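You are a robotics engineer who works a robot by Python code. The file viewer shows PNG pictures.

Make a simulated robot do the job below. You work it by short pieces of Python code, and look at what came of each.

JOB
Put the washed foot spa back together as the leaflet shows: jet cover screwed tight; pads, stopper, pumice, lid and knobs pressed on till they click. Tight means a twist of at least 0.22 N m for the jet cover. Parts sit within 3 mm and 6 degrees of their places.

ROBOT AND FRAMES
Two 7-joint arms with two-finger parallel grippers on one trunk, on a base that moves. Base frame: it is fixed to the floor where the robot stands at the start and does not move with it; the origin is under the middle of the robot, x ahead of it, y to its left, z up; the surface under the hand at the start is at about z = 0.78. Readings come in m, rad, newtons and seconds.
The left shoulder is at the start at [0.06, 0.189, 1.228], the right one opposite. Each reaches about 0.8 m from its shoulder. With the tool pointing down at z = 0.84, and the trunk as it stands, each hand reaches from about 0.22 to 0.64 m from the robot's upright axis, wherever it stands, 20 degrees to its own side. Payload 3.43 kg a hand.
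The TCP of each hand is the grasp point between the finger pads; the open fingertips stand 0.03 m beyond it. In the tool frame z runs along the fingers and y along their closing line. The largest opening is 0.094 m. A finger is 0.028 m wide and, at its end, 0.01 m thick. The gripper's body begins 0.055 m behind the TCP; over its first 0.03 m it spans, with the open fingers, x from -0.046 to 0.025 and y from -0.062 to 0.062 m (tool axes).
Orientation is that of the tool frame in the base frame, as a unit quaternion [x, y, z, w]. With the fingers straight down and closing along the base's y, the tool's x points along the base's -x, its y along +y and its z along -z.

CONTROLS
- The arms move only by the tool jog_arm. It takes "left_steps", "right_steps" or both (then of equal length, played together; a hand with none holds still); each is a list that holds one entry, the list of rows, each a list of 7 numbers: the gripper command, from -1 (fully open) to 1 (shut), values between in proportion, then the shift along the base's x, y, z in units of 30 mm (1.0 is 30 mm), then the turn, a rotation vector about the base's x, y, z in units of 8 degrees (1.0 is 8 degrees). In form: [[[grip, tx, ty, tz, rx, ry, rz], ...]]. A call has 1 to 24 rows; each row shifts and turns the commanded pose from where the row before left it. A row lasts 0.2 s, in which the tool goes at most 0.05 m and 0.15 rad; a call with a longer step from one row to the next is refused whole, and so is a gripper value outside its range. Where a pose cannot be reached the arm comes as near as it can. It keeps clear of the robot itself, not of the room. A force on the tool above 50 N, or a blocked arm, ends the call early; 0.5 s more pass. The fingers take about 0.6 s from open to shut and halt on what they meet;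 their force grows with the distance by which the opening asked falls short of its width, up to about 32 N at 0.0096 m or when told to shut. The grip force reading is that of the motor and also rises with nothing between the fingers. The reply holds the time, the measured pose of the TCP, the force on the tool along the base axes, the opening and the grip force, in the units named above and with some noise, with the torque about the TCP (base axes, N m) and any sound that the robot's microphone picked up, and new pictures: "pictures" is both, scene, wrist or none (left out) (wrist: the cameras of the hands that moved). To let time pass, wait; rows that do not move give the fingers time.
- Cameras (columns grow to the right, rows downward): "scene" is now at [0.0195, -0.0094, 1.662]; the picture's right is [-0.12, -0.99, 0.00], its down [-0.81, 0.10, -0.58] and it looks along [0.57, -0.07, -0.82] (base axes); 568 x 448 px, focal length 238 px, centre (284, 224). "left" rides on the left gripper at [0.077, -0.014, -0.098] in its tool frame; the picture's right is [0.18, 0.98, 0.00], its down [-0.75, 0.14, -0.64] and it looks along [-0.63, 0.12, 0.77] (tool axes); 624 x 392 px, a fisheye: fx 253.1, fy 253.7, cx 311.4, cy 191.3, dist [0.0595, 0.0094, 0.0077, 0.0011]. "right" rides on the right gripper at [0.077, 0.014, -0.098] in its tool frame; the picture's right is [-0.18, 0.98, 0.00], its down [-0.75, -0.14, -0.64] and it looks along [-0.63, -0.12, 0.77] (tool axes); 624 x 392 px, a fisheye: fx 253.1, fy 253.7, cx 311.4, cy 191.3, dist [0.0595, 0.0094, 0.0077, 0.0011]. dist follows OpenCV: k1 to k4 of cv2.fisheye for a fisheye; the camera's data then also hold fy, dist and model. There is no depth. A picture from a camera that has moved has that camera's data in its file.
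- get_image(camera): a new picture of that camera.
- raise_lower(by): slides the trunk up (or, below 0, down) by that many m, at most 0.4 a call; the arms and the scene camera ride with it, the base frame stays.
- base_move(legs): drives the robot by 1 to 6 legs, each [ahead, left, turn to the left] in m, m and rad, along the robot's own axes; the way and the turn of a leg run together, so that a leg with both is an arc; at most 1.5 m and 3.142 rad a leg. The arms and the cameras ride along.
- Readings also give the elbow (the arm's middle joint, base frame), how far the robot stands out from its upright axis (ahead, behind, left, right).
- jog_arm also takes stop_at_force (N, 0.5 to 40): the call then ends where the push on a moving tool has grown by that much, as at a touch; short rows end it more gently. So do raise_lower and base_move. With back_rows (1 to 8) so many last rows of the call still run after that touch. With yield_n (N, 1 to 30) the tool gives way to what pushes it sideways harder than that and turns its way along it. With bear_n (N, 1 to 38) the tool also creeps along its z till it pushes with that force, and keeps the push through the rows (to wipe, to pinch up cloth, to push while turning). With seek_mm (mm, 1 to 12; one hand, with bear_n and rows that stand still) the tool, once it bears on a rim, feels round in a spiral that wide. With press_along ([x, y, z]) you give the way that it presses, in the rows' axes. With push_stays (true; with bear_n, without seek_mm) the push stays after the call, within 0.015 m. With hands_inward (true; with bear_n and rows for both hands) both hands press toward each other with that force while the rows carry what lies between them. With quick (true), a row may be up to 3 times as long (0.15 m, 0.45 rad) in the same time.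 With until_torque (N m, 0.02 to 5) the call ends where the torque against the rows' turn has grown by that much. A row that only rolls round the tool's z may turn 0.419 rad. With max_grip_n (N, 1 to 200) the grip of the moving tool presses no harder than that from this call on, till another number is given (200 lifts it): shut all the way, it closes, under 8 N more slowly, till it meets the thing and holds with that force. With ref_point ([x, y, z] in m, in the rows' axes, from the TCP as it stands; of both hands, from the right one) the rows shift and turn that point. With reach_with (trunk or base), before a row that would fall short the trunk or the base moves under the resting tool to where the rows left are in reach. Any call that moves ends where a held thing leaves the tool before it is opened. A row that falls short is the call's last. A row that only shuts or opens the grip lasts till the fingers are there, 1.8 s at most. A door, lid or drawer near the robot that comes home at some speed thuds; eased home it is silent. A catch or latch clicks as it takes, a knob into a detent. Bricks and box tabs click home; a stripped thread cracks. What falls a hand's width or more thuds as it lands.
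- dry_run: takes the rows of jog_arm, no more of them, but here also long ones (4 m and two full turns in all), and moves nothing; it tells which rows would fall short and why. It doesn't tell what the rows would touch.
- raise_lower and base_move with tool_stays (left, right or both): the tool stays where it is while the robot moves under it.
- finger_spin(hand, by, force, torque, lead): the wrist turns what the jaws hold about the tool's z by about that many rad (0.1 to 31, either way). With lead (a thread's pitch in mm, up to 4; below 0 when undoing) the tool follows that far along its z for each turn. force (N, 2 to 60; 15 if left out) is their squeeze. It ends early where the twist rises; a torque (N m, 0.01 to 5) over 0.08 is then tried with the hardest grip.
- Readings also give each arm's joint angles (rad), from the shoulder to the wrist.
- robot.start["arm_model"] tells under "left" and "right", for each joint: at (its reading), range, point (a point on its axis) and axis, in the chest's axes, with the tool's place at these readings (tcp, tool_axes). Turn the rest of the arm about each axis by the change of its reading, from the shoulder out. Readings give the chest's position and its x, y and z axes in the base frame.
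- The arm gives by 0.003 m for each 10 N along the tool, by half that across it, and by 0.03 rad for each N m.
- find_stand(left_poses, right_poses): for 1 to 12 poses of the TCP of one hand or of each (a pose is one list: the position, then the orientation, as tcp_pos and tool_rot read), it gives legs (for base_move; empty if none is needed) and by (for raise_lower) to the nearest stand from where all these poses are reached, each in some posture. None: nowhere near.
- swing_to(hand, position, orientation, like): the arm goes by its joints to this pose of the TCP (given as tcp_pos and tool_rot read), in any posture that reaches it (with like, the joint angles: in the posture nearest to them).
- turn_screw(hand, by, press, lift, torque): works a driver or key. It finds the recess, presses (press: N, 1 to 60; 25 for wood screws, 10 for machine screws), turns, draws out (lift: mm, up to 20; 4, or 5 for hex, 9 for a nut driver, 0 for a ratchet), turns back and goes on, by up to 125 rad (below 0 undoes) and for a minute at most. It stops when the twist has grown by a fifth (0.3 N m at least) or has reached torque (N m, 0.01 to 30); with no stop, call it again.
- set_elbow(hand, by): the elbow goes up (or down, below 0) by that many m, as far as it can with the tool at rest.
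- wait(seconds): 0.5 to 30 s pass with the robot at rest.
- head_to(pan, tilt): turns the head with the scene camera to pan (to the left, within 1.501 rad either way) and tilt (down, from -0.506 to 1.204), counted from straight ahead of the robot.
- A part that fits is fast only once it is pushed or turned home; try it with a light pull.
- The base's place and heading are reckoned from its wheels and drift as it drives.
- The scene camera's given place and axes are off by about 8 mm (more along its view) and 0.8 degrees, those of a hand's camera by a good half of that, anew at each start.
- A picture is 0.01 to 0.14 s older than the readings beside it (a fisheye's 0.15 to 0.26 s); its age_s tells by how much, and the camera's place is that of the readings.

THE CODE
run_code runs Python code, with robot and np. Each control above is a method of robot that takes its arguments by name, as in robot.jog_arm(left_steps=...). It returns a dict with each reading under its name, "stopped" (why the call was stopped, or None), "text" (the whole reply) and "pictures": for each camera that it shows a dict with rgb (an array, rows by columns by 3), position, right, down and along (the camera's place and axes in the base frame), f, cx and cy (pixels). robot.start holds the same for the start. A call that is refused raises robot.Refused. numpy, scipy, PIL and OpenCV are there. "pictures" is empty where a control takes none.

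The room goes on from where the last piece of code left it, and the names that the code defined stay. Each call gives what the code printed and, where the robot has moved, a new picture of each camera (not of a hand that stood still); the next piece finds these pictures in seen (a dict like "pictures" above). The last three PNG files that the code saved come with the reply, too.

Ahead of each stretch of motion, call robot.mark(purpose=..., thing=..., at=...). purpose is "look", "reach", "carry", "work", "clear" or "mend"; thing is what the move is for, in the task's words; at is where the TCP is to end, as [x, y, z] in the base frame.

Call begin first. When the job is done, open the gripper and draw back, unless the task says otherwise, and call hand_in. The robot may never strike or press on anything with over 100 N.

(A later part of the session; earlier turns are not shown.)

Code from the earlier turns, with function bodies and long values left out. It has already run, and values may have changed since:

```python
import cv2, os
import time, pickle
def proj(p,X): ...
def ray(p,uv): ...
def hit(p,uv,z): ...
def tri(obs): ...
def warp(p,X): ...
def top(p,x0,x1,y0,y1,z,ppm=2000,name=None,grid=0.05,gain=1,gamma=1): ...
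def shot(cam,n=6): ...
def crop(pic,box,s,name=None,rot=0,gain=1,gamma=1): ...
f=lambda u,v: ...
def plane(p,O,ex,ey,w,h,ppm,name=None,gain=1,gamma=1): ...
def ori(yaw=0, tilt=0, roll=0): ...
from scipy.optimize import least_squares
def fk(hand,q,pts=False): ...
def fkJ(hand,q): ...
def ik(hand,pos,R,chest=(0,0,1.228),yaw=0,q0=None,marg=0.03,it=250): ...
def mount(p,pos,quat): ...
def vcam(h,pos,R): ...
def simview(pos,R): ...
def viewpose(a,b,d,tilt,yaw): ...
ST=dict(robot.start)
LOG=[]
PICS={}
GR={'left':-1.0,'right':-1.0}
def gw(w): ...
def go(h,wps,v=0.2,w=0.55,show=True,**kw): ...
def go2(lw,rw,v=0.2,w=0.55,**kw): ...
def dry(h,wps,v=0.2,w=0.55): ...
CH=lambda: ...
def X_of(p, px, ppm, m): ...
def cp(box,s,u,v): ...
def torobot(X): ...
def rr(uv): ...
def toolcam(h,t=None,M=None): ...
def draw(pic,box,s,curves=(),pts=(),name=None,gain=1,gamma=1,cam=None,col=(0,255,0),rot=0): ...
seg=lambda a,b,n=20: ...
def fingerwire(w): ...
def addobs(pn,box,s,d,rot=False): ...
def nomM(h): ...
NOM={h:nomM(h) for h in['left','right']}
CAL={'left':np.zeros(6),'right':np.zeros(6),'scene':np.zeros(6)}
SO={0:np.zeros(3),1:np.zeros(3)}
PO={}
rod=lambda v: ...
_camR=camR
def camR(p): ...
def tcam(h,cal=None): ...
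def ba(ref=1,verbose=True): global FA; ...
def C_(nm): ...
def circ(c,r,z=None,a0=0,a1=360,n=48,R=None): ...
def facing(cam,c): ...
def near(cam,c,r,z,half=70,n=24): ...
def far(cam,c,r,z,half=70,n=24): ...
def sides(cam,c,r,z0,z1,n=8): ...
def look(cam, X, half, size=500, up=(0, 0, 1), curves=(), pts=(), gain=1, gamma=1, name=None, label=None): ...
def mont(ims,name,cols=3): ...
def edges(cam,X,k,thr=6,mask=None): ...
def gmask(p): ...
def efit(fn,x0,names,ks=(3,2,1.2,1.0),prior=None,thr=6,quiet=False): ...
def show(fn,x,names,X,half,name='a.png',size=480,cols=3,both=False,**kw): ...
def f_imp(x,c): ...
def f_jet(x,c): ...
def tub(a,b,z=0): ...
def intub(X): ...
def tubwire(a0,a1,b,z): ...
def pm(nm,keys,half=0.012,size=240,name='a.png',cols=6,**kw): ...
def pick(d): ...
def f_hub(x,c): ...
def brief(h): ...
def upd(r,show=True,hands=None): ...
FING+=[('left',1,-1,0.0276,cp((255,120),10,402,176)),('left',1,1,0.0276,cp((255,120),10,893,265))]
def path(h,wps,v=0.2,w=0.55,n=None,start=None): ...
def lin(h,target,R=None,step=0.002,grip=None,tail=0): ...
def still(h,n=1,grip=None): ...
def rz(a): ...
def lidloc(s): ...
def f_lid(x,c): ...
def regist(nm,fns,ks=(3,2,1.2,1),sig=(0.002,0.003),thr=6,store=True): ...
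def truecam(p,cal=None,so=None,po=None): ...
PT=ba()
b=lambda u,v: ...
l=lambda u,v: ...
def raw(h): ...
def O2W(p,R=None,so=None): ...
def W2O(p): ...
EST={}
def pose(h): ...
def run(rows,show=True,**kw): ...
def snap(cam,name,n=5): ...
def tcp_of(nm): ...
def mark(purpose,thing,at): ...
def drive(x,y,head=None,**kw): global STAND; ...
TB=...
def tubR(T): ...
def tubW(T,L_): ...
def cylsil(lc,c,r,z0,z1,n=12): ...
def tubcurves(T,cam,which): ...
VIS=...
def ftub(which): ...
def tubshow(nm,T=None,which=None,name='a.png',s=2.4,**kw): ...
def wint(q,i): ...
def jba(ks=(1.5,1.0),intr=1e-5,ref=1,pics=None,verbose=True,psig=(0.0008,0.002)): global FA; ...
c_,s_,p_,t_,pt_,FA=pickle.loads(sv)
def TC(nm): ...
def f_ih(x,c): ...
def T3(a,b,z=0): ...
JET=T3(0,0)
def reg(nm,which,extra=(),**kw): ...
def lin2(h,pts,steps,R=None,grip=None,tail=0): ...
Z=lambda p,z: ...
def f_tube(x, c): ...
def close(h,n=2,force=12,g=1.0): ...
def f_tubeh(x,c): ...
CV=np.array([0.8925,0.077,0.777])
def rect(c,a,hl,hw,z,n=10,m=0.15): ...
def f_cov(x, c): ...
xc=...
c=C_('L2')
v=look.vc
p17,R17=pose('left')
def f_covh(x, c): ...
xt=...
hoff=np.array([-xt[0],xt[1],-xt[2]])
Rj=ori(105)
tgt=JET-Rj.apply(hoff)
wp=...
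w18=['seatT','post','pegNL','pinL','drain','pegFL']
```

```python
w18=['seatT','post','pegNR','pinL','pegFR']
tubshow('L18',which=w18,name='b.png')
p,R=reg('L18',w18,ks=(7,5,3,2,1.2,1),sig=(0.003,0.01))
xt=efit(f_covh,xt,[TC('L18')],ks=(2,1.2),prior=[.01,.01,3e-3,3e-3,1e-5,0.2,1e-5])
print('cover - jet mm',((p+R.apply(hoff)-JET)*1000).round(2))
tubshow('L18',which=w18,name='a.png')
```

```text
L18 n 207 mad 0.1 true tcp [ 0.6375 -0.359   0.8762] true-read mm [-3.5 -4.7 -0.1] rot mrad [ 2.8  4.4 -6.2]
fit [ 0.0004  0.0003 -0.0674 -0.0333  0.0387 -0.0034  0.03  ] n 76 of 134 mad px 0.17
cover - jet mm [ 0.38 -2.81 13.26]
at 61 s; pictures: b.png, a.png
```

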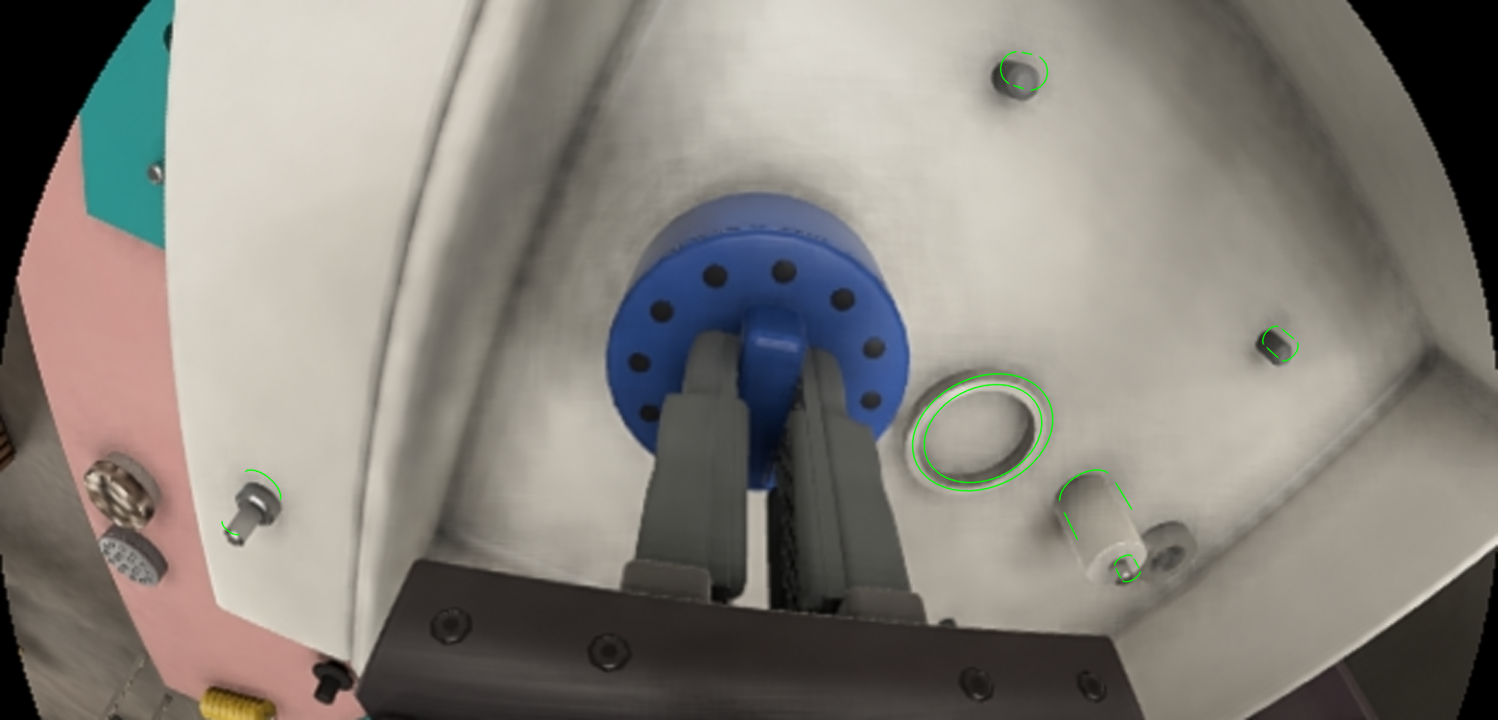

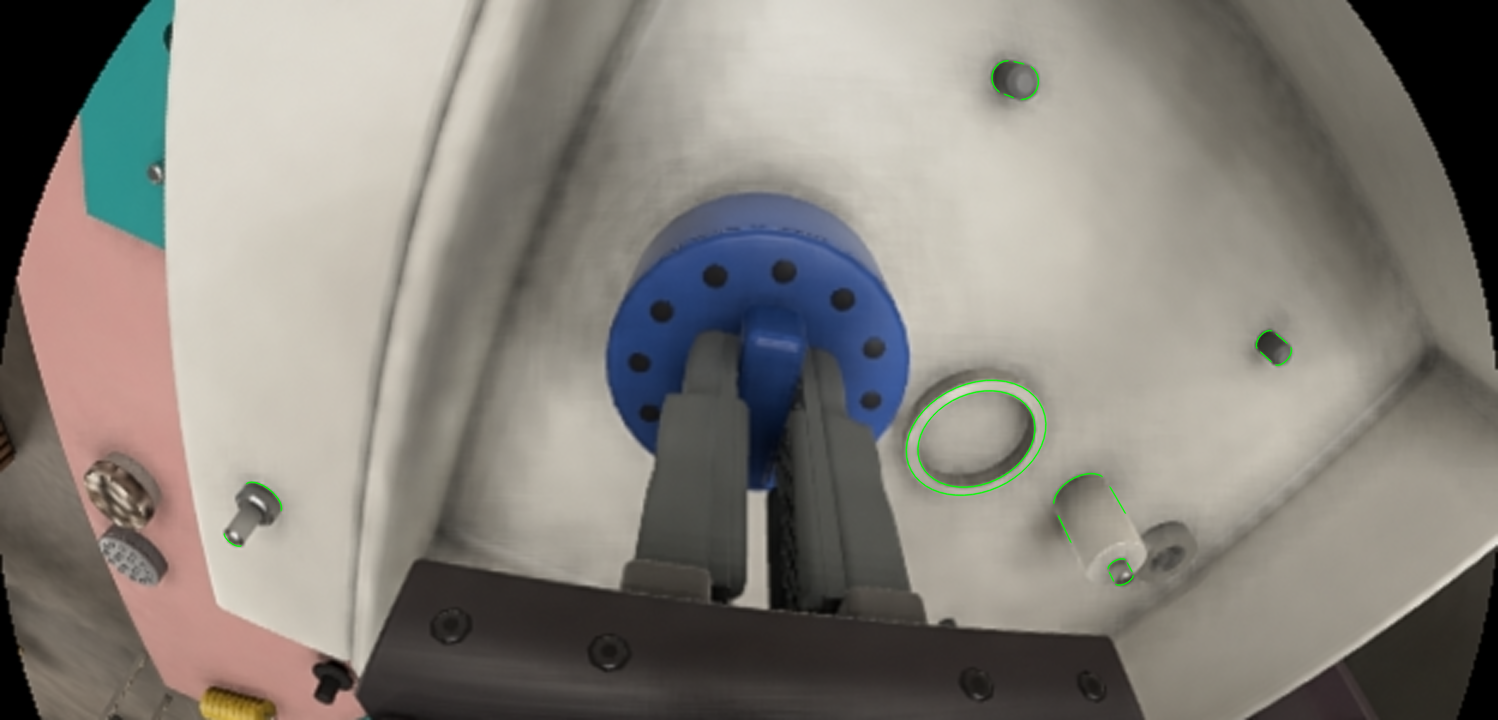

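```python
VIS.update({'L10':['seatT','post','drain','pegNR','pinL'],'L14':['seatT','post','pegNR','pinL'],'L18':w18,'R16':['pegFR','pinL','pinR']})
regist('R16',[(ftub(VIS['R16']),TB)])
sv=pickle.dumps((CAL,SO,PO,TB,PT,FA,FING))
def restore():
    global FA,FING
    c_,s_,p_,t_,pt_,FA,FING=pickle.loads(sv);CAL.update(c_);SO.update(s_);PO.update(p_);TB.update(t_);PT.update(pt_)
print('with fingers');jba(ks=(1.2,))
restore();F0=FING;FING=[f for f in F0 if f[0]=='right'];print('without left fingers');jba(ks=(1.2,))
def tips(h,FF):
    fs=[f for f in FF if f[0]==h]
    s=least_squares(lambda x:np.concatenate([proj(tcam(h),[x[0]+sx*x[3],x[1]+sy*w/2,x[2]])-uv for _,sx,sy,w,uv in fs]),[0,0,0.03,0.013]);return s.x,np.abs(s.fun).max()
print(tips('left',F0));restore()
for nm in['L9','L10','L11','L14','L15','L18']:
    p=PICS[nm];o=tcp_of(nm)[0];print(nm,((o-O2W(p['tcp']))*1000).round(1),((o-O2W(p['position']-_camR(p)@NOM['left'][1].T@NOM['left'][0]))*1000).round(1))
```

```text
R16 n 68 mad 0.1 true tcp [ 0.6487 -0.5586  1.1311] true-read mm [-4.7 -0.6 -0.7] rot mrad [-0.5 -0.8 -5.1]
with fingers
L0 [0.13, 0.12] [-0.   0.3  0.2  0.1  1.3  0.2]
L1 [0.11, 0.13] [-0.1  0.2 -0.6  1.6  1.2  0.8]
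L10 [None, 0.1] [ 0.2  0.5 -0.  -0.2  0.9  0.6]
L14 [None, 0.11] [-0.4  1.1  0.6  0.3  0.4  0.6]
L18 [None, 0.11] [ 0.1 -2.  -0.2 -1.   2.  -1.4]
L2 [0.1, None] [ 0.1 -0.2  0.  -1.4 -0.6 -1.2]
L3 [0.06, None] [-0.6 -0.3 -0.4  0.4  1.4 -0.1]
L4 [0.06, None] [-0.1 -0.3 -0.1  0.3 -0.4  0. ]
L8 [None, 0.11] [ 0.8  0.   0.1  0.1  1.3 -0.1]
L9 [None, 0.11] [ 0.6  0.6 -0.5  0.2  0.1  1.8]
R0 [0.12, 0.3] [ 0.  -0.2  0.2 -0.3  0.4 -0.1]
R1 [0.13, 0.2] [-0.2  0.5  0.2  1.7 -0.3 -0. ]
R16 [None, 0.1] [-0.3  0.1  0.2  0.8  0.7 -0.5]
R9 [None, 0.16] [-0.1 -0.3 -0.2 -2.  -0.2  0.2]
S0 [0.18, None] [ 0.  -0.   0.1 -0.1 -0.5 -0.3]
S2 [0.1, None] [-0.   0.1 -0.  -0.1  0.3  0.1]
cost 577.8455085746959 fing 1.48 intr [ 0. -0. -0. -0.  0.  0. -0. -0.  0.]
left [-1.5 -4.2 -1.5] [ 0.01 -0.28 -0.25]
right [0.1 2.8 7. ] [ 0.   -0.05  0.22]
scene [-0.3 -4.2 -4.4] [0.49 0.62 0.16]
{0: array([-0.0002, -0.0009,  0.0022]), 1: array([0., 0., 0.]), 2: array([-0.0037, -0.0008, -0.0035])}
{'x': 0.6362, 'y': -0.3548, 'yaw': -0.0821, 'zf': 0.7962, 'jro': 0.0341, 'jri': 0.0293, 'jh': 0.0063, 'sa': -0.0947, 'sro': 0.0268, 'sri': 0.0225, 'sh': 0.0074, 'pa': -0.1642, 'pr': 0.0128, 'ph': 0.0396, 'ppr': 0.0039, 'pph': 0.0467, 'da': -0.2337, 'dro': 0.017, 'dri': 0.0101, 'dh': 0.0098, 'shr': 0.0029, 'shh': 0.0222, 'ga': -0.0229, 'gb': -0.1743, 'gy': 0.0997, 'gr': 0.0048, 'gh': 0.0106, 'ka': 0.1076, 'ky': 0.0699, 'kz': 0.8795, 'kr': 0.0058, 'kh': 0.004, 'kpr': 0.0027, 'kph': 0.0143, 'rx': 0.0, 'ry': -0.0}
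without left fingers
L0 [0.14, 0.12] [ 0.2  0.3  0.4 -0.3  0.7  0.4]
L1 [0.14, 0.13] [ 0.5  0.3 -0.3  1.5  0.   0.7]
L10 [None, 0.1] [-0.   0.1 -0.  -0.4  1.   0.5]
L14 [None, 0.1] [-0.6  0.7  0.6  0.2  0.5  0.5]
L18 [None, 0.11] [ 0.5 -0.9 -0.2 -0.2  1.6 -1.9]
L2 [0.1, None] [-0.  -0.1  0.1 -1.3 -0.6 -1.1]
L3 [0.06, None] [-0.7 -0.2 -0.4  0.5  1.4 -0. ]
L4 [0.06, None] [-0.2 -0.2 -0.1  0.3 -0.4  0.1]
L8 [None, 0.11] [ 0.6 -0.5  0.2 -0.2  1.4 -0.7]
L9 [None, 0.11] [ 0.4  0.3 -0.3 -0.   0.1  1.6]
R0 [0.1, 0.3] [-0.2 -0.2  0.  -0.3  1.   0.1]
R1 [0.14, 0.21] [-0.2  0.6  0.2  2.  -0.2 -0.1]
R16 [None, 0.11] [-0.2  0.1  0.   0.7  0.5 -0.6]
R9 [None, 0.16] [-0.  -0.3 -0.4 -2.1 -0.4  0.1]
S0 [0.17, None] [ 0.  -0.1  0.1 -0.2 -0.3 -0.2]
S2 [0.09, None] [ 0.   0.1  0.  -0.1  0.1  0. ]
cost 541.349277324498 fing 0.54 intr [ 0. -0. -0.  0.  0.  0. -0. -0.  0.]
left [-0.9 -5.7 -1.1] [ 0.01 -0.25 -0.26]
right [0.2 2.8 7.3] [ 0.04 -0.07  0.19]
scene [-0.7 -3.9 -4.8] [0.48 0.62 0.14]
{0: array([ 0.0004, -0.0002,  0.0018]), 1: array([0., 0., 0.]), 2: array([-0.0029, -0.0009, -0.0037])}
{'x': 0.6372, 'y': -0.3545, 'yaw': -0.0821, 'zf': 0.7944, 'jro': 0.0342, 'jri': 0.0294, 'jh': 0.0063, 'sa': -0.0949, 'sro': 0.0269, 'sri': 0.0226, 'sh': 0.0074, 'pa': -0.1646, 'pr': 0.0128, 'ph': 0.0396, 'ppr': 0.0039, 'pph': 0.0468, 'da': -0.2342, 'dro': 0.0171, 'dri': 0.0101, 'dh': 0.0098, 'shr': 0.0029, 'shh': 0.0222, 'ga': -0.0229, 'gb': -0.1747, 'gy': 0.0999, 'gr': 0.0048, 'gh': 0.0106, 'ka': 0.1079, 'ky': 0.0701, 'kz': 0.878, 'kr': 0.0059, 'kh': 0.004, 'kpr': 0.0027, 'kph': 0.0144, 'rx': 0.0, 'ry': -0.0}
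(array([0.0019, 0.0006, 0.0303, 0.0131]), np.float64(0.7104573850057818))
L9 [0.6 0.7 0.4] [ 0.1  0.8 -0.8]
L10 [-0.1  1.7  0. ] [-0.7 -0.2  0. ]
L11 [-0.2  0.4 -0.5] [-0.6  0.1 -0.4]
L14 [-1.1  0.7  0.6] [-0.7  2.1  0.7]
L15 [-0.1  0.8  0.3] [-0.3  0.8  0. ]
L18 [-0.1 -3.6 -0.1] [-0.4 -4.1 -0.1]
at 61 s; pictures: none, as the robot has not moved
```

```python
FO={'left':np.array([0.0023,0.0006,0.0003]),'right':np.array([0.0023,0.0,0.0003])}
import inspect
_proj=proj;_tcam=tcam
def tcamF(h,cal=None):
    q=_tcam(h,cal);q['position']=q['position']-FO[h];return q
tcam=tcamF
try: jba(ks=(1.2,1.0))
finally: tcam=_tcam
def gmask(p):
    if p['cam']=='scene': return None
    tc=tcamF(p['cam']);w=p.get('width',0.094);m=np.zeros((392,624),np.uint8)
    for s in(-1,1):
        for (z0,z1,th,hx) in[(0.008,0.0305,0.0105,0.014),(-0.06,0.016,0.018,0.015)]:
            pts=np.array([[x,s*(w/2+y),z] for x in(-hx,hx) for y in(-0.0003,th) for z in np.linspace(z0,z1,4)])
            cv2.fillConvexPoly(m,cv2.convexHull(np.round(proj(tc,pts)).astype(np.int32)),1)
    body={'left':[(100,391),(140,225),(172,232),(476,262),(525,391)],'right':[(85,391),(135,255),(150,249),(478,210),(508,200),(556,391)]}[p['cam']]
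    cv2.fillPoly(m,[np.array(body)],1);yy,xx=np.mgrid[:392,:624];m[np.hypot(xx-311,yy-191)>298]=1
    return cv2.dilate(m,np.ones((3,3),np.uint8))
JET=T3(0,0)
xt=efit(f_covh,xt+[-0.002,0,0,0,0,0,0],[TC('L18')],ks=(3,2,1.2),prior=[.01,.01,3e-3,3e-3,1e-5,0.2,1e-5]);hoff=np.array([-xt[0],xt[1],-xt[2]])
EST['left']=tcp_of('L18');p,R=EST['left']
print(hoff,'cover - jet mm',((p+R.apply(hoff)-JET)*1000).round(2),'tilt mrad',(R.apply([0,0,1])*1000).round(1))
```

```text
L0 [0.14, 0.11] [ 0.   0.3  0.4 -0.2  0.7  0. ]
L1 [0.13, 0.1] [ 0.5  0.4 -0.4  1.6 -0.1  0.8]
L10 [None, 0.1] [-0.2  0.  -0.1 -0.6  1.2  0.3]
L14 [None, 0.1] [-0.7  0.7  0.5  0.2  0.8  0.3]
L18 [None, 0.1] [ 0.2 -0.5 -0.3 -0.5  1.3 -1.8]
L2 [0.11, None] [ 0.1 -0.1  0.1 -1.3 -0.8 -1.1]
L3 [0.05, None] [-0.6 -0.2 -0.4  0.5  1.2 -0. ]
L4 [0.06, None] [-0.1 -0.3 -0.1  0.3 -0.5  0.2]
L8 [None, 0.1] [-0.1 -0.5  0.2 -0.2  1.6 -0.7]
L9 [None, 0.11] [ 0.3  0.2 -0.4 -0.1  0.4  1.6]
R0 [0.12, 0.3] [ 0.  -0.2 -0.  -0.2  1.   0.2]
R1 [0.15, 0.2] [ 0.1  0.7  0.1  1.9 -0.2  0.2]
R16 [None, 0.1] [ 0.1 -0.   0.2  0.7 -0.3 -1. ]
R9 [None, 0.16] [ 0.3 -0.4 -0.2 -2.1 -1.1 -0.3]
S0 [0.17, None] [-0.  -0.1  0.1 -0.1 -0.2 -0.4]
S2 [0.1, None] [ 0.   0.1  0.  -0.1  0.   0.1]
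cost 506.23370026146415 fing 0.99 intr [ 0. -0. -0.  0.  0.  0. -0. -0.  0.]
left [-0.7 -6.  -1.2] [-0.   -0.32 -0.17]
right [-0.1  0.8  6.4] [-0.07 -0.13  0.32]
scene [-0.9 -3.3 -5.4] [0.48 0.66 0.24]
{0: array([0.0012, 0.0001, 0.0023]), 1: array([0., 0., 0.]), 2: array([-0.0032, -0.0015, -0.0036])}
{'x': 0.6367, 'y': -0.355, 'yaw': -0.0839, 'zf': 0.7942, 'jro': 0.0342, 'jri': 0.0294, 'jh': 0.0063, 'sa': -0.095, 'sro': 0.0269, 'sri': 0.0226, 'sh': 0.0074, 'pa': -0.1647, 'pr': 0.0129, 'ph': 0.0397, 'ppr': 0.0039, 'pph': 0.0468, 'da': -0.2343, 'dro': 0.0171, 'dri': 0.0101, 'dh': 0.0099, 'shr': 0.0029, 'shh': 0.0222, 'ga': -0.0229, 'gb': -0.1748, 'gy': 0.1, 'gr': 0.0048, 'gh': 0.0106, 'ka': 0.1079, 'ky': 0.0702, 'kz': 0.8778, 'kr': 0.0059, 'kh': 0.004, 'kpr': 0.0027, 'kph': 0.0144, 'rx': 0.0, 'ry': -0.0}
fit [-0.0016  0.0008 -0.0677 -0.0338  0.0387 -0.0052  0.03  ] n 83 of 134 mad px 0.11
[0.0016 0.0008 0.0677] cover - jet mm [ 0.48 -2.89 14.07] tilt mrad [    0.6     2.2 -1000. ]
at 61 s; pictures: none, as the robot has not moved
```

```python
Rj=ori(105);tgt=JET-Rj.apply(hoff)
r=run({'left':lin2('left',[Z(tgt,p[2]-0.004),Z(tgt,tgt[2]-0.001)],[0.002,0.0012],R=Rj,tail=2)},stop_at_force=4)
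L19=snap('left','L19');p,R=reg('L19',w18)
print('cover - jet mm',((p+R.apply(hoff)-JET)*1000).round(2),'tilt mrad',(R.apply([0,0,1])*1000).round(1))
xt2=efit(f_covh,xt,[TC('L19')],ks=(2,1.2),prior=[.01,.01,3e-3,3e-3,1e-5,0.2,1e-5])
```

```text
time_s: 63.0 | left_tcp_pos: [0.6395, -0.3504, 0.8699] | left_tool_rot: [0.795, -0.606, -0.001, -0.002] | left_force: [0.9, -2.2, 0.1] | left_wrist_torque: [-0.04, -0.01, 0.05] | left_gripper_width: 0.0127 | left_finger_force: 31.9 | left_joint angles: [-0.89, 0.789, 0.618, 1.508, -0.007, 0.229, 2.824] | stopped in row 6 (left hand): the force on the tool changed by as much as was asked; the commanded pose now lies on the row's line, as far along as the tool got
STOPPED stopped in row 6 (left hand): the force on the tool changed by as much as was asked; the commanded pose now lies on the row's line, as far along as the tool got
L19 n 222 mad 0.1 true tcp [ 0.6372 -0.3532  0.8701] true-read mm [-2.3 -2.8  0.2] rot mrad [-0.9  1.7 -4.4]
cover - jet mm [-0.    0.24  8.14] tilt mrad [   -0.9     3.5 -1000. ]
fit [-0.002   0.0009 -0.068  -0.034   0.0387 -0.0035  0.03  ] n 82 of 134 mad px 0.18
at 63 s; pictures: scene, left
```

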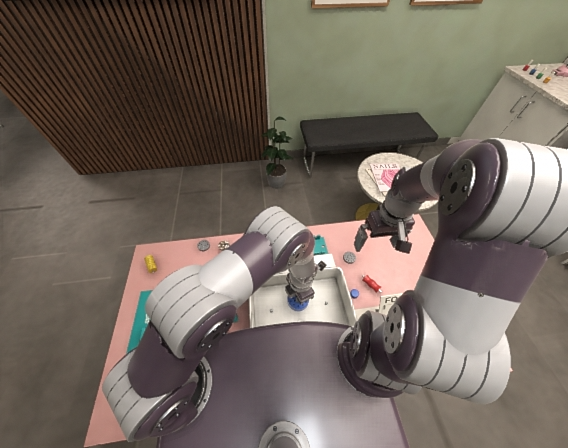

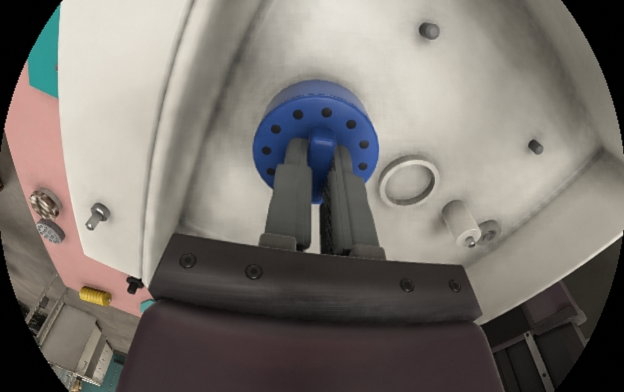

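```python
hoff=np.array([0.0018,0.0008,0.0678])
mark('work','jet cover',Z(p,0.865))
def turnrows(h,deg,step=7.5,pre=0,tail=2):
    n=int(np.ceil(abs(deg)/step));g=GR[h]
    return still(h,pre)+[[g,0,0,0,0,0,deg/n/8] for _ in range(n)]+still(h,tail)
r=run({'left':turnrows('left',-110,7.5,pre=2,tail=0)},bear_n=5,until_torque=0.3,ref_point=R.apply(hoff).tolist())
L20=snap('left','L20')
tubshow('L20',which=['seatT','pegFR','pegFL','pinL','pinR'],name='a.png')
```

```text
time_s: 66.9 | left_tcp_pos: [0.642, -0.3525, 0.8677] | left_tool_rot: [0.04, 0.999, 0.0, 0.002] | left_force: [6.4, 3.1, 4.6] | left_wrist_torque: [-0.01, 0.01, 0.06] | left_gripper_width: 0.0127 | left_finger_force: 32.1 | left_joint angles: [-0.894, 0.801, 0.607, 1.504, -0.023, 0.229, 0.922]
at 67 s; pictures: scene, left, a.png
```

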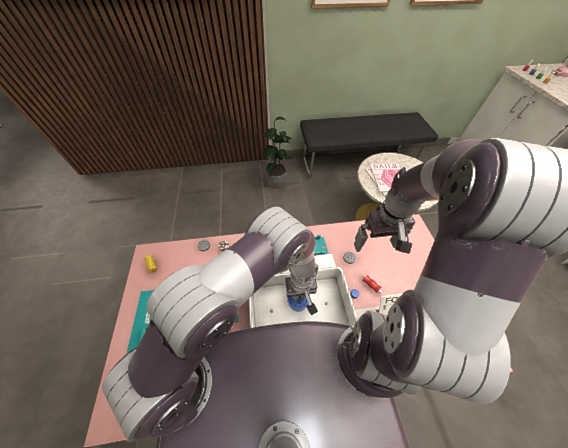

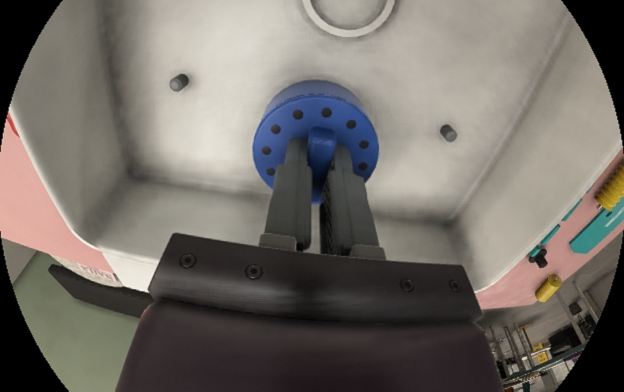

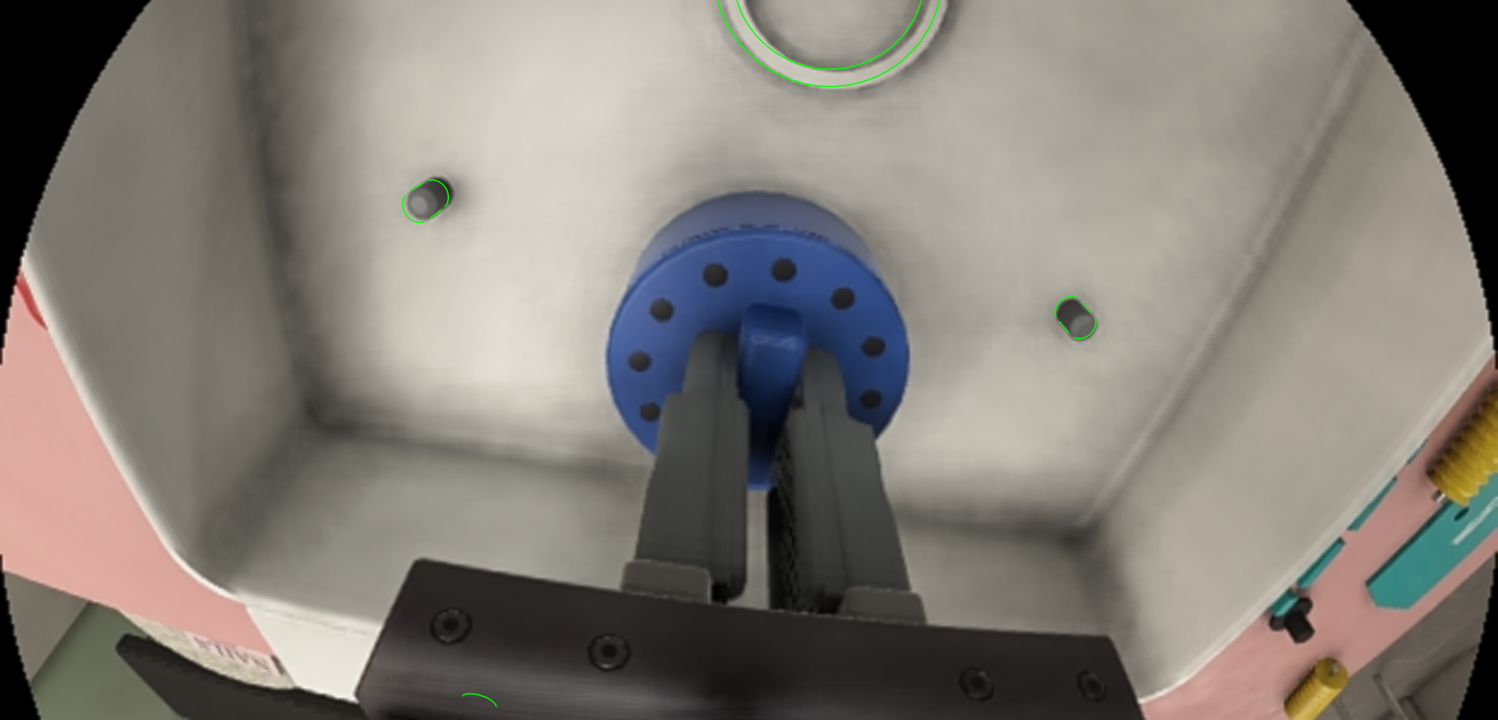

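```python
p,R=reg('L20',['seatT','pegFR','pegFL'])
xt2=efit(f_covh,xt,[TC('L20')],ks=(2,1.2),prior=[.01,.01,3e-3,3e-3,1e-5,0.2,1e-5])
print('cover - jet mm',((p+R.apply([-xt2[0],xt2[1],-xt2[2]])-JET)*1000).round(2),'tilt mrad',(R.apply([0,0,1])*1000).round(1))
print(LOG[-1]['text'])
```

```text
L20 n 101 mad 0.11 true tcp [ 0.6382 -0.3562  0.869 ] true-read mm [-3.8 -3.7  1.3] rot mrad [3.7 0.3 6.7]
fit [-0.0019  0.0008 -0.068  -0.034   0.0387 -0.0021  0.03  ] n 82 of 134 mad px 0.18
cover - jet mm [-0.15 -0.03  6.69] tilt mrad [    3.7     3.6 -1000. ]
time_s: 66.9
left_tcp_pos: [0.642, -0.3525, 0.8677]
left_tool_rot: [0.04, 0.999, 0.0, 0.002]
left_force: [6.4, 3.1, 4.6]
left_wrist_torque: [-0.01, 0.01, 0.06]
left_gripper_width: 0.0127
left_finger_force: 32.1
left_joint angles: [-0.894, 0.801, 0.607, 1.504, -0.023, 0.229, 0.922]
left_elbow: [0.586, -0.2744, 1.3311]
right_tcp_pos: [0.6542, -0.5599, 1.1319]
right_tool_rot: [0.041, 0.999, 0.0, 0.002]
right_force: [-0.6, -0.1, 0.6]
right_wrist_torque: [0.0, -0.03, 0.03]
right_gripper_width: 0.0941
right_finger_force: 0.0
right_joint angles: [0.415, -0.099, 0.522, 1.995, 0.0, 0.719, -0.417]
right_elbow: [0.4678, -0.46, 1.5163]
left joints allow a turn about the tool's z of: [3.84, -2.094]
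trunk travel left (down, up): [-0.8, 0.19]
robot x, y, heading: [0.3542, -0.2262, -0.086]
stands out: [0.377, 0.255, 0.281, 0.368]
chest position: [0.3583, -0.2287, 1.228]
chest axes: [[0.9964, -0.0842, -0.0017], [0.0842, 0.9964, 0.0007], [0.0016, -0.0008, 1.0]]
head pan, tilt: [-0.12, 0.953]
at 67 s; pictures: none, as the robot has not moved
```

```python
hoff=np.array([0.0019,0.0001,0.068])
rows=turnrows('left',-126,7,tail=0)
for i in range(3): rows[i][1]=0.0009/3/0.03;rows[i][2]=0.00045/3/0.03
r=run({'left':rows},bear_n=5,until_torque=0.25,ref_point=R.apply(hoff).tolist())
if not r['stopped'] and np.hypot(*ST['left_force'][:2])<8:
    R=pose('left')[1];F=np.array(ST['left_force'][:2]);rows=turnrows('left',-88,4,tail=2)
    for i in range(2): rows[i][1:3]=(F*0.00012/2/0.03).tolist()
    r=run({'left':rows},bear_n=5,until_torque=0.25,ref_point=R.apply(hoff).tolist())
print([l for l in r['text'].split('\n') if 'allow' in l])
```

```text
time_s: 70.9 | left_tcp_pos: [0.6397, -0.3537, 0.8667] | left_tool_rot: [0.908, 0.419, -0.001, 0.001] | left_force: [1.1, -3.2, 3.3] | left_wrist_torque: [0.05, 0.03, 0.05] | left_gripper_width: 0.0127 | left_finger_force: 32.1 | left_joint angles: [-0.894, 0.801, 0.611, 1.504, 0.014, 0.22, -1.312]
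time_s: 75.8 | left_tcp_pos: [0.6395, -0.3526, 0.8666] | left_tool_rot: [0.944, -0.329, -0.002, 0.0] | left_force: [1.1, 0.6, 6.2] | left_mean force: [0.85, 0.21, 5.63] | left_wrist_torque: [-0.05, 0.01, 0.04] | left_gripper_width: 0.0127 | left_finger_force: 31.9 | left_joint angles: [-0.892, 0.796, 0.628, 1.489, 0.009, 0.229, -2.845]
["left joints allow a turn about the tool's z of: [0.175, -5.76]"]
at 76 s; pictures: scene, left
```

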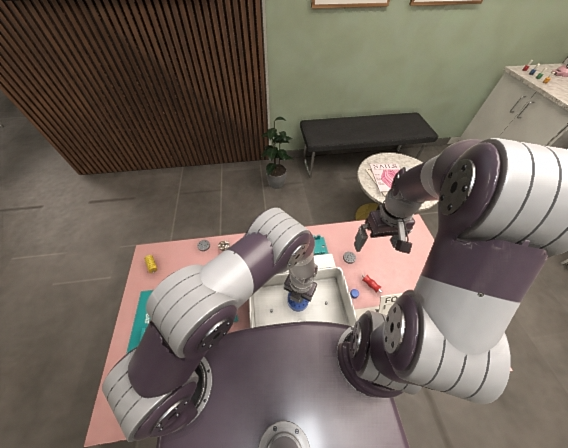

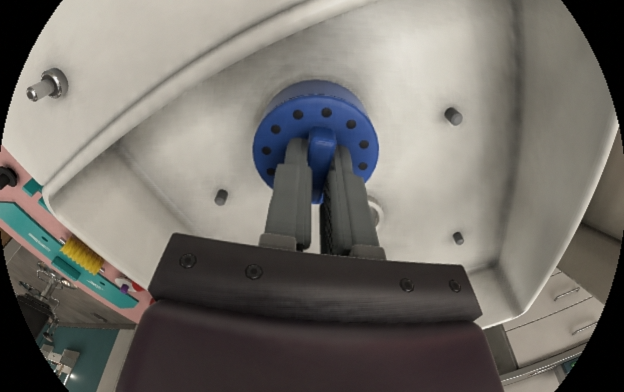

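```python
L21=snap('left','L21');w21=['pegFR','pegFL','pegNR','pinR']
p,R=reg('L21',w21,ks=(4,3,2,1.2,1),sig=(0.002,0.006))
xt2=efit(f_covh,xt,[TC('L21')],ks=(2,1.2),prior=[.01,.01,3e-3,3e-3,1e-5,0.2,1e-5])
print('cover - jet mm',((p+R.apply([-xt2[0],xt2[1],-xt2[2]])-JET)*1000).round(2),'tilt mrad',(R.apply([0,0,1])*1000).round(1))
tubshow('L21',which=w21,name='a.png')
R21=snap('right','R21');mont([look(C_(nm),T3(0,0,0.02),0.07,600) for nm in['R16','R21']],'b.png')
```

```text
L21 n 90 mad 0.1 true tcp [ 0.636  -0.3533  0.8665] true-read mm [-3.5 -0.7 -0.1] rot mrad [-0.1 -0.3 -4.6]
fit [-0.0019  0.0008 -0.0682 -0.034   0.0387 -0.0018  0.03  ] n 83 of 134 mad px 0.19
cover - jet mm [-0.02 -0.08  4.08] tilt mrad [   -3.5     1.2 -1000. ]
at 76 s; pictures: a.png, b.png
```

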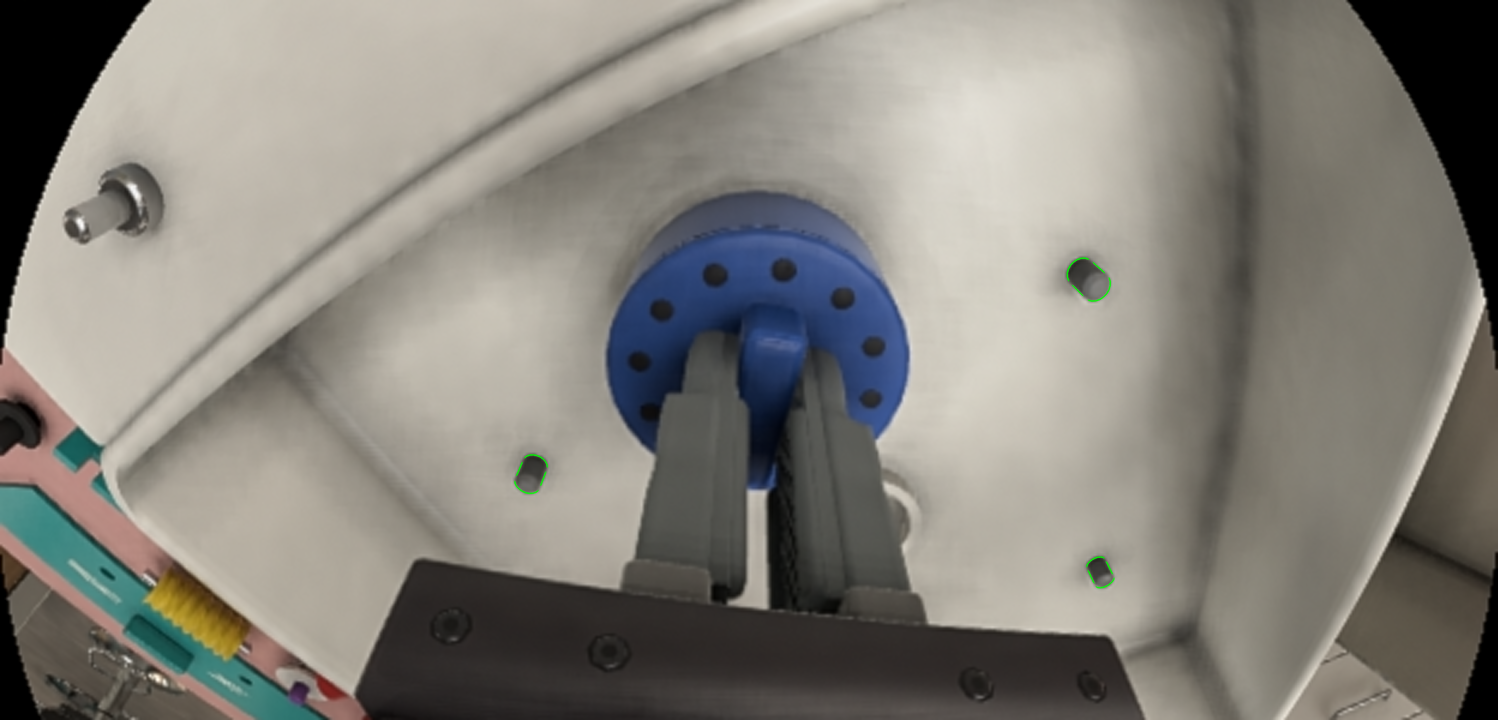

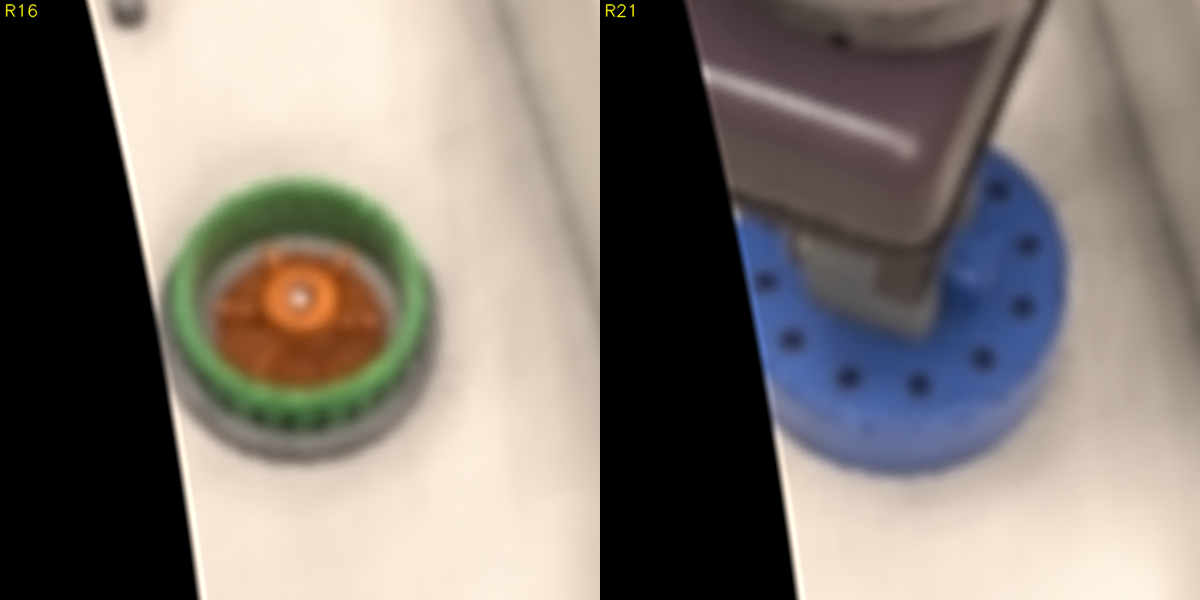

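```python
def regrip(h,center,up=0.004,down=0.003):
    p,R=pose(h);d=(np.array(center)[:2]-p[:2])/0.03;g=gw(0.058)
    rows=[[g,0,0,0,0,0,0],[g,0,0,up/0.03,0,0,0],[g,d[0],d[1],0,0,0,0]]
    prof=np.array([10,20,22,22,22,22,22,20,14,6]);prof=prof*180/prof.sum()
    rows+=[[g,0,0,0,0,0,a/8] for a in prof]+[[gw(0.03),0,0,-down/0.03,0,0,0]]
    return rows
rows=regrip('left',JET)
print(robot.dry_run(left_steps=[rows])['text'])
r=run({'left':rows})
L22=snap('left','L22');w22=['seatT','pegFR','pegFL','post']
tubshow('L22',which=w22,name='a.png')
xt2=efit(f_covh,xt+[0.0019,0,-0.001,-0.001,0,0,0],[TC('L22')],ks=(3,2,1.2),prior=[.01,.01,3e-3,3e-3,1e-5,0.2,1e-5])
```

```text
every row is in reach
time_s: 79.6 | left_tcp_pos: [0.6411, -0.354, 0.8647] | left_tool_rot: [0.331, 0.944, 0.001, -0.001] | left_force: [-0.4, -0.3, 0.0] | left_wrist_torque: [0.01, -0.01, 0.01] | left_gripper_width: 0.0302 | left_finger_force: 0.1 | left_joint angles: [-0.894, 0.789, 0.648, 1.466, -0.005, 0.241, 0.309]
fit [-0.0009  0.0014 -0.0677 -0.034   0.0387  0.0027  0.03  ] n 73 of 134 mad px 0.19
at 80 s; pictures: scene, left, a.png
```

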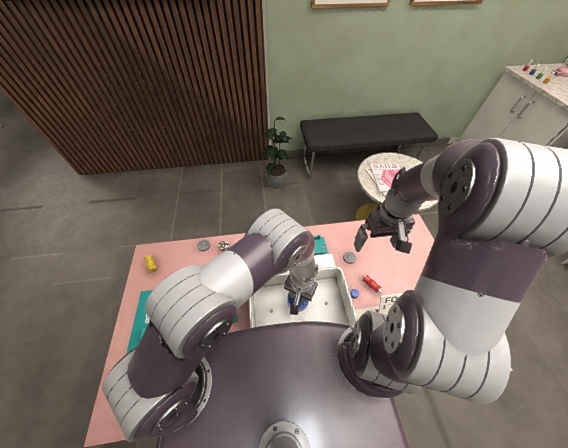

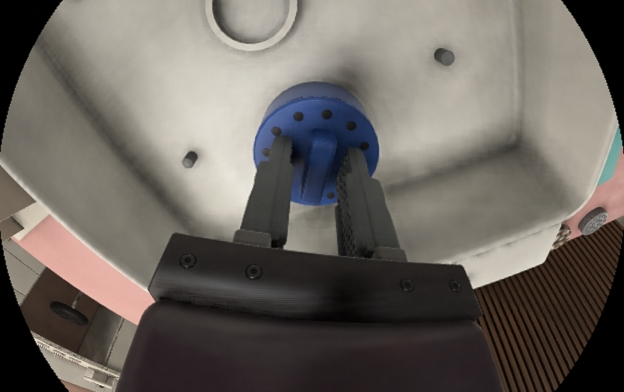

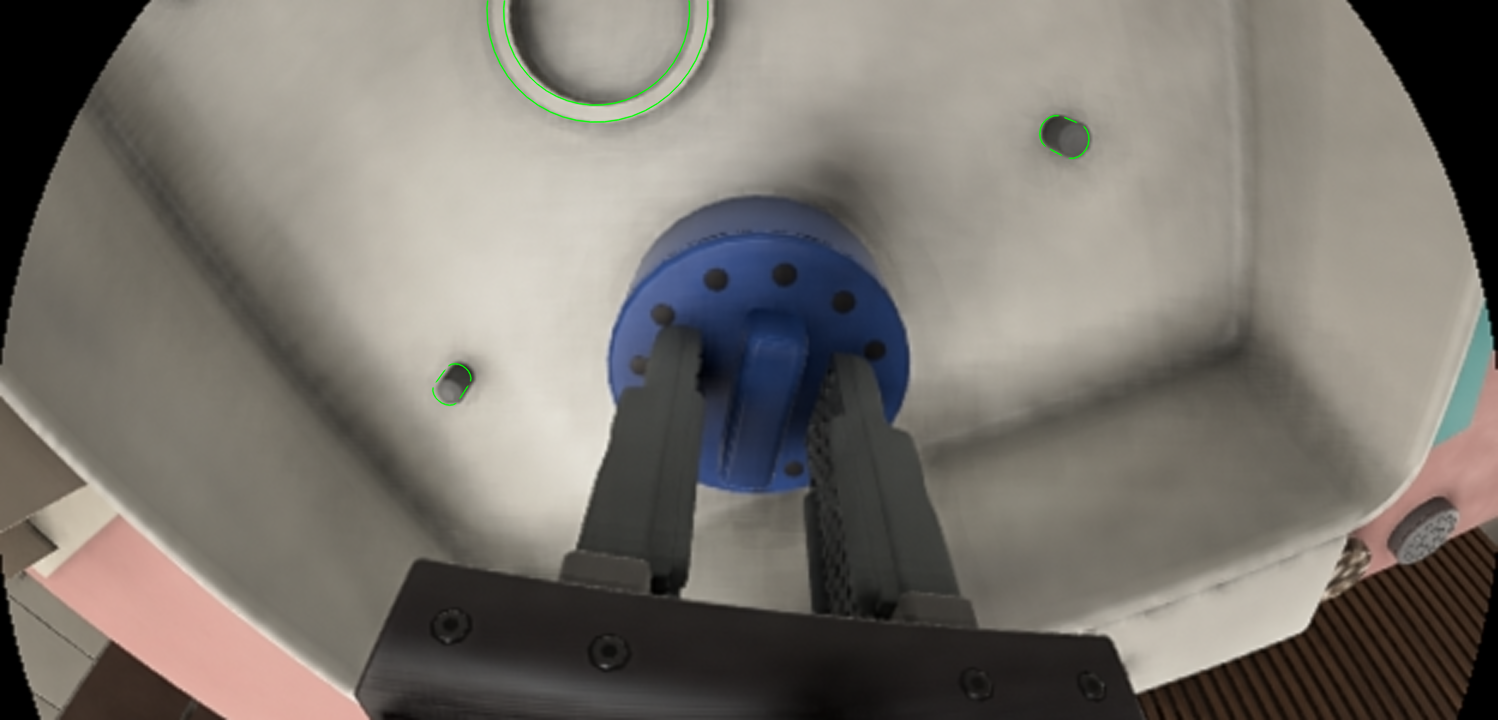

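```python
p,R=pose('left');d=R.apply([0.0009,0.0006,0])/0.03
r=run({'left':[[1.0,d[0],d[1],0,0,0,0]]+still('left',3,1.0)},max_grip_n=200)
r=run({'left':turnrows('left',-96,4,tail=0)},bear_n=4,until_torque=0.26)
if not r['stopped'] and abs(ST['left_wrist_torque'][2])<0.12 and np.hypot(*ST['left_force'][:2])<9:
    F=np.array(ST['left_force'][:2]);rows=turnrows('left',-84,4,tail=2)
    for i in range(2): rows[i][1:3]=(F*0.00012/2/0.03).tolist()
    r=run({'left':rows},bear_n=4,until_torque=0.26)
print([l for l in r['text'].split('\n') if 'allow' in l])
```

```text
time_s: 80.5 | left_tcp_pos: [0.6412, -0.3536, 0.8649] | left_tool_rot: [0.331, 0.944, 0.002, 0.0] | left_force: [1.2, 0.1, 0.0] | left_mean force: [1.06, 0.43, 0.08] | left_wrist_torque: [0.03, 0.02, 0.02] | left_gripper_width: 0.0129 | left_finger_force: 32.2 | left_joint angles: [-0.892, 0.789, 0.648, 1.466, -0.007, 0.243, 0.309]
time_s: 85.7 | left_tcp_pos: [0.6402, -0.3541, 0.8654] | left_tool_rot: [0.922, 0.387, 0.002, 0.0] | left_force: [-0.4, -1.4, 2.2] | left_wrist_torque: [-0.01, -0.02, 0.07] | left_gripper_width: 0.0129 | left_finger_force: 31.6 | left_joint angles: [-0.895, 0.794, 0.641, 1.477, -0.019, 0.229, -1.349]
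time_s: 90.4 | left_tcp_pos: [0.6396, -0.3532, 0.8644] | left_tool_rot: [0.943, -0.332, 0.001, 0.001] | left_force: [0.3, 0.3, 2.7] | left_mean force: [0.28, 0.04, 3.62] | left_wrist_torque: [-0.06, -0.04, 0.02] | left_gripper_width: 0.0129 | left_finger_force: 31.9 | left_joint angles: [-0.892, 0.798, 0.637, 1.484, 0.0, 0.218, -2.84]
["left joints allow a turn about the tool's z of: [0.175, -5.76]"]
at 90 s; pictures: scene, left
```

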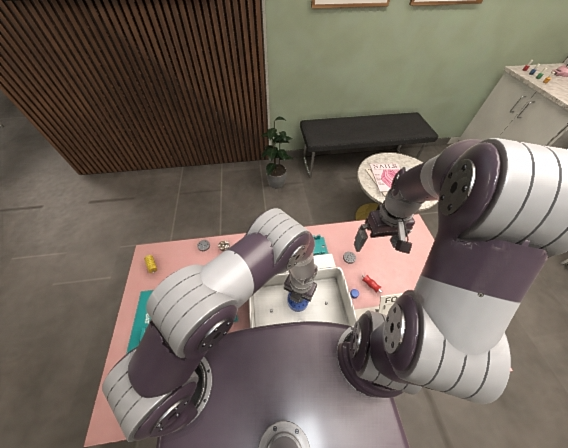

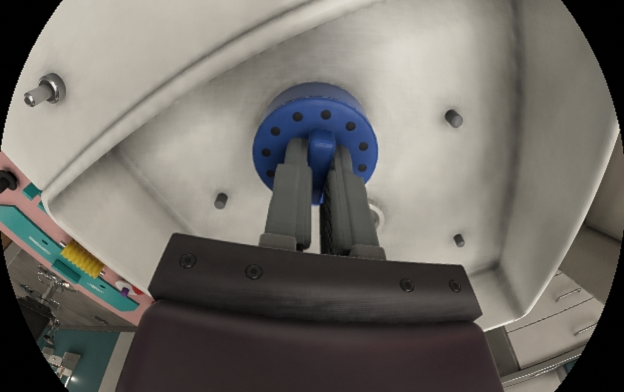

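```python
L23=snap('left','L23')
p,R=reg('L23',w21,ks=(4,3,2,1.2,1),sig=(0.002,0.006))
xt2=efit(f_covh,xt2,[TC('L23')],ks=(3,2,1.2),prior=[.01,.01,3e-3,3e-3,1e-5,0.2,1e-5])
print('cover top - floor mm',((p+R.apply([-xt2[0],xt2[1],-xt2[3]])-JET)*1000).round(2))
hz=(p+R.apply([-xt2[0],xt2[1],-xt2[3]])-JET)[2]
if hz<0.0372:
    r=run({'left':regrip('left',JET)})
    L24=snap('left','L24')
    xt2=efit(f_covh,xt2,[TC('L24')],ks=(3,2,1.2),prior=[.01,.01,3e-3,3e-3,1e-5,0.2,1e-5])
```

```text
L23 n 90 mad 0.1 true tcp [ 0.6369 -0.354   0.8644] true-read mm [-2.7 -0.8  0. ] rot mrad [-0.5  0.3 -3.1]
fit [-0.0006  0.0008 -0.0673 -0.034   0.0387 -0.0035  0.03  ] n 82 of 134 mad px 0.2
cover top - floor mm [ 0.12 -0.09 36.18]
time_s: 94.3 | left_tcp_pos: [0.6407, -0.3528, 0.8649] | left_tool_rot: [0.329, 0.944, 0.001, -0.001] | left_force: [0.1, -0.7, 0.0] | left_wrist_torque: [0.0, 0.01, -0.04] | left_gripper_width: 0.0301 | left_finger_force: 0.0 | left_joint angles: [-0.894, 0.805, 0.627, 1.482, -0.003, 0.229, 0.309]
fit [-0.0003  0.0015 -0.0674 -0.0339  0.0387 -0.0068  0.03  ] n 73 of 134 mad px 0.18
at 94 s; pictures: scene, left
```

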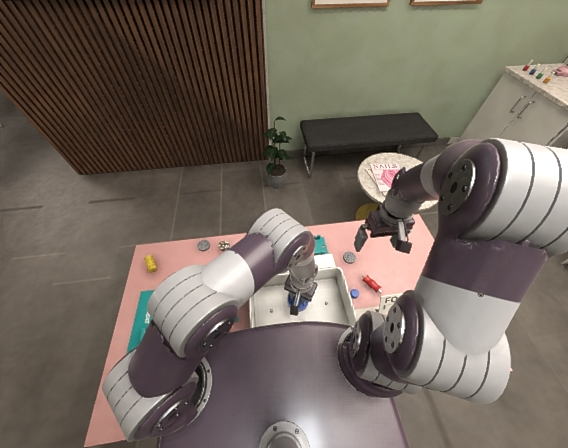

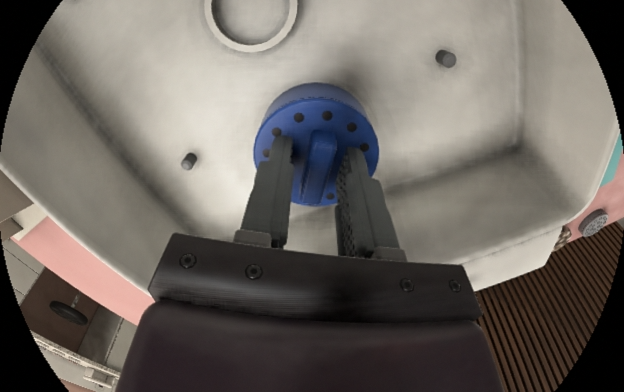

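```python
p,R=pose('left');d=R.apply([0.0003,0.0007,0])/0.03
r=run({'left':[[1.0,d[0],d[1],0,0,0,0]]+still('left',3,1.0)},max_grip_n=200)
r=run({'left':turnrows('left',-96,4,tail=0)},bear_n=4,until_torque=0.26)
if not r['stopped'] and abs(ST['left_wrist_torque'][2])<0.12 and np.hypot(*ST['left_force'][:2])<9:
    F=np.array(ST['left_force'][:2]);rows=turnrows('left',-84,4,tail=2)
    for i in range(2): rows[i][1:3]=(F*0.00012/2/0.03).tolist()
    r=run({'left':rows},bear_n=4,until_torque=0.26)
print([l for l in r['text'].split('\n') if 'allow' in l])
```

```text
time_s: 95.5 | left_tcp_pos: [0.64, -0.3533, 0.8641] | left_tool_rot: [0.329, 0.944, 0.001, -0.001] | left_force: [-0.9, -0.3, 2.0] | left_mean force: [-0.25, -0.36, 2.0] | left_wrist_torque: [0.0, 0.04, 0.0] | left_gripper_width: 0.0128 | left_finger_force: 31.9 | left_joint angles: [-0.892, 0.805, 0.627, 1.482, -0.003, 0.229, 0.307]
time_s: 100.8 | left_tcp_pos: [0.6402, -0.3524, 0.8632] | left_tool_rot: [0.923, 0.385, 0.001, 0.001] | left_force: [0.8, -0.1, 6.5] | left_wrist_torque: [-0.03, 0.02, 0.03] | left_gripper_width: 0.0128 | left_finger_force: 31.7 | left_joint angles: [-0.892, 0.808, 0.625, 1.484, -0.01, 0.223, -1.365]
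time_s: 105.5 | left_tcp_pos: [0.6414, -0.3524, 0.8633] | left_tool_rot: [0.944, -0.33, 0.0, 0.001] | left_force: [-0.3, -1.8, 3.5] | left_mean force: [0.26, -2.28, 3.87] | left_wrist_torque: [-0.03, -0.04, 0.03] | left_gripper_width: 0.0128 | left_finger_force: 32.2 | left_joint angles: [-0.892, 0.812, 0.623, 1.485, 0.002, 0.218, -2.84]
["left joints allow a turn about the tool's z of: [0.175, -5.76]"]
at 106 s; pictures: scene, left
```

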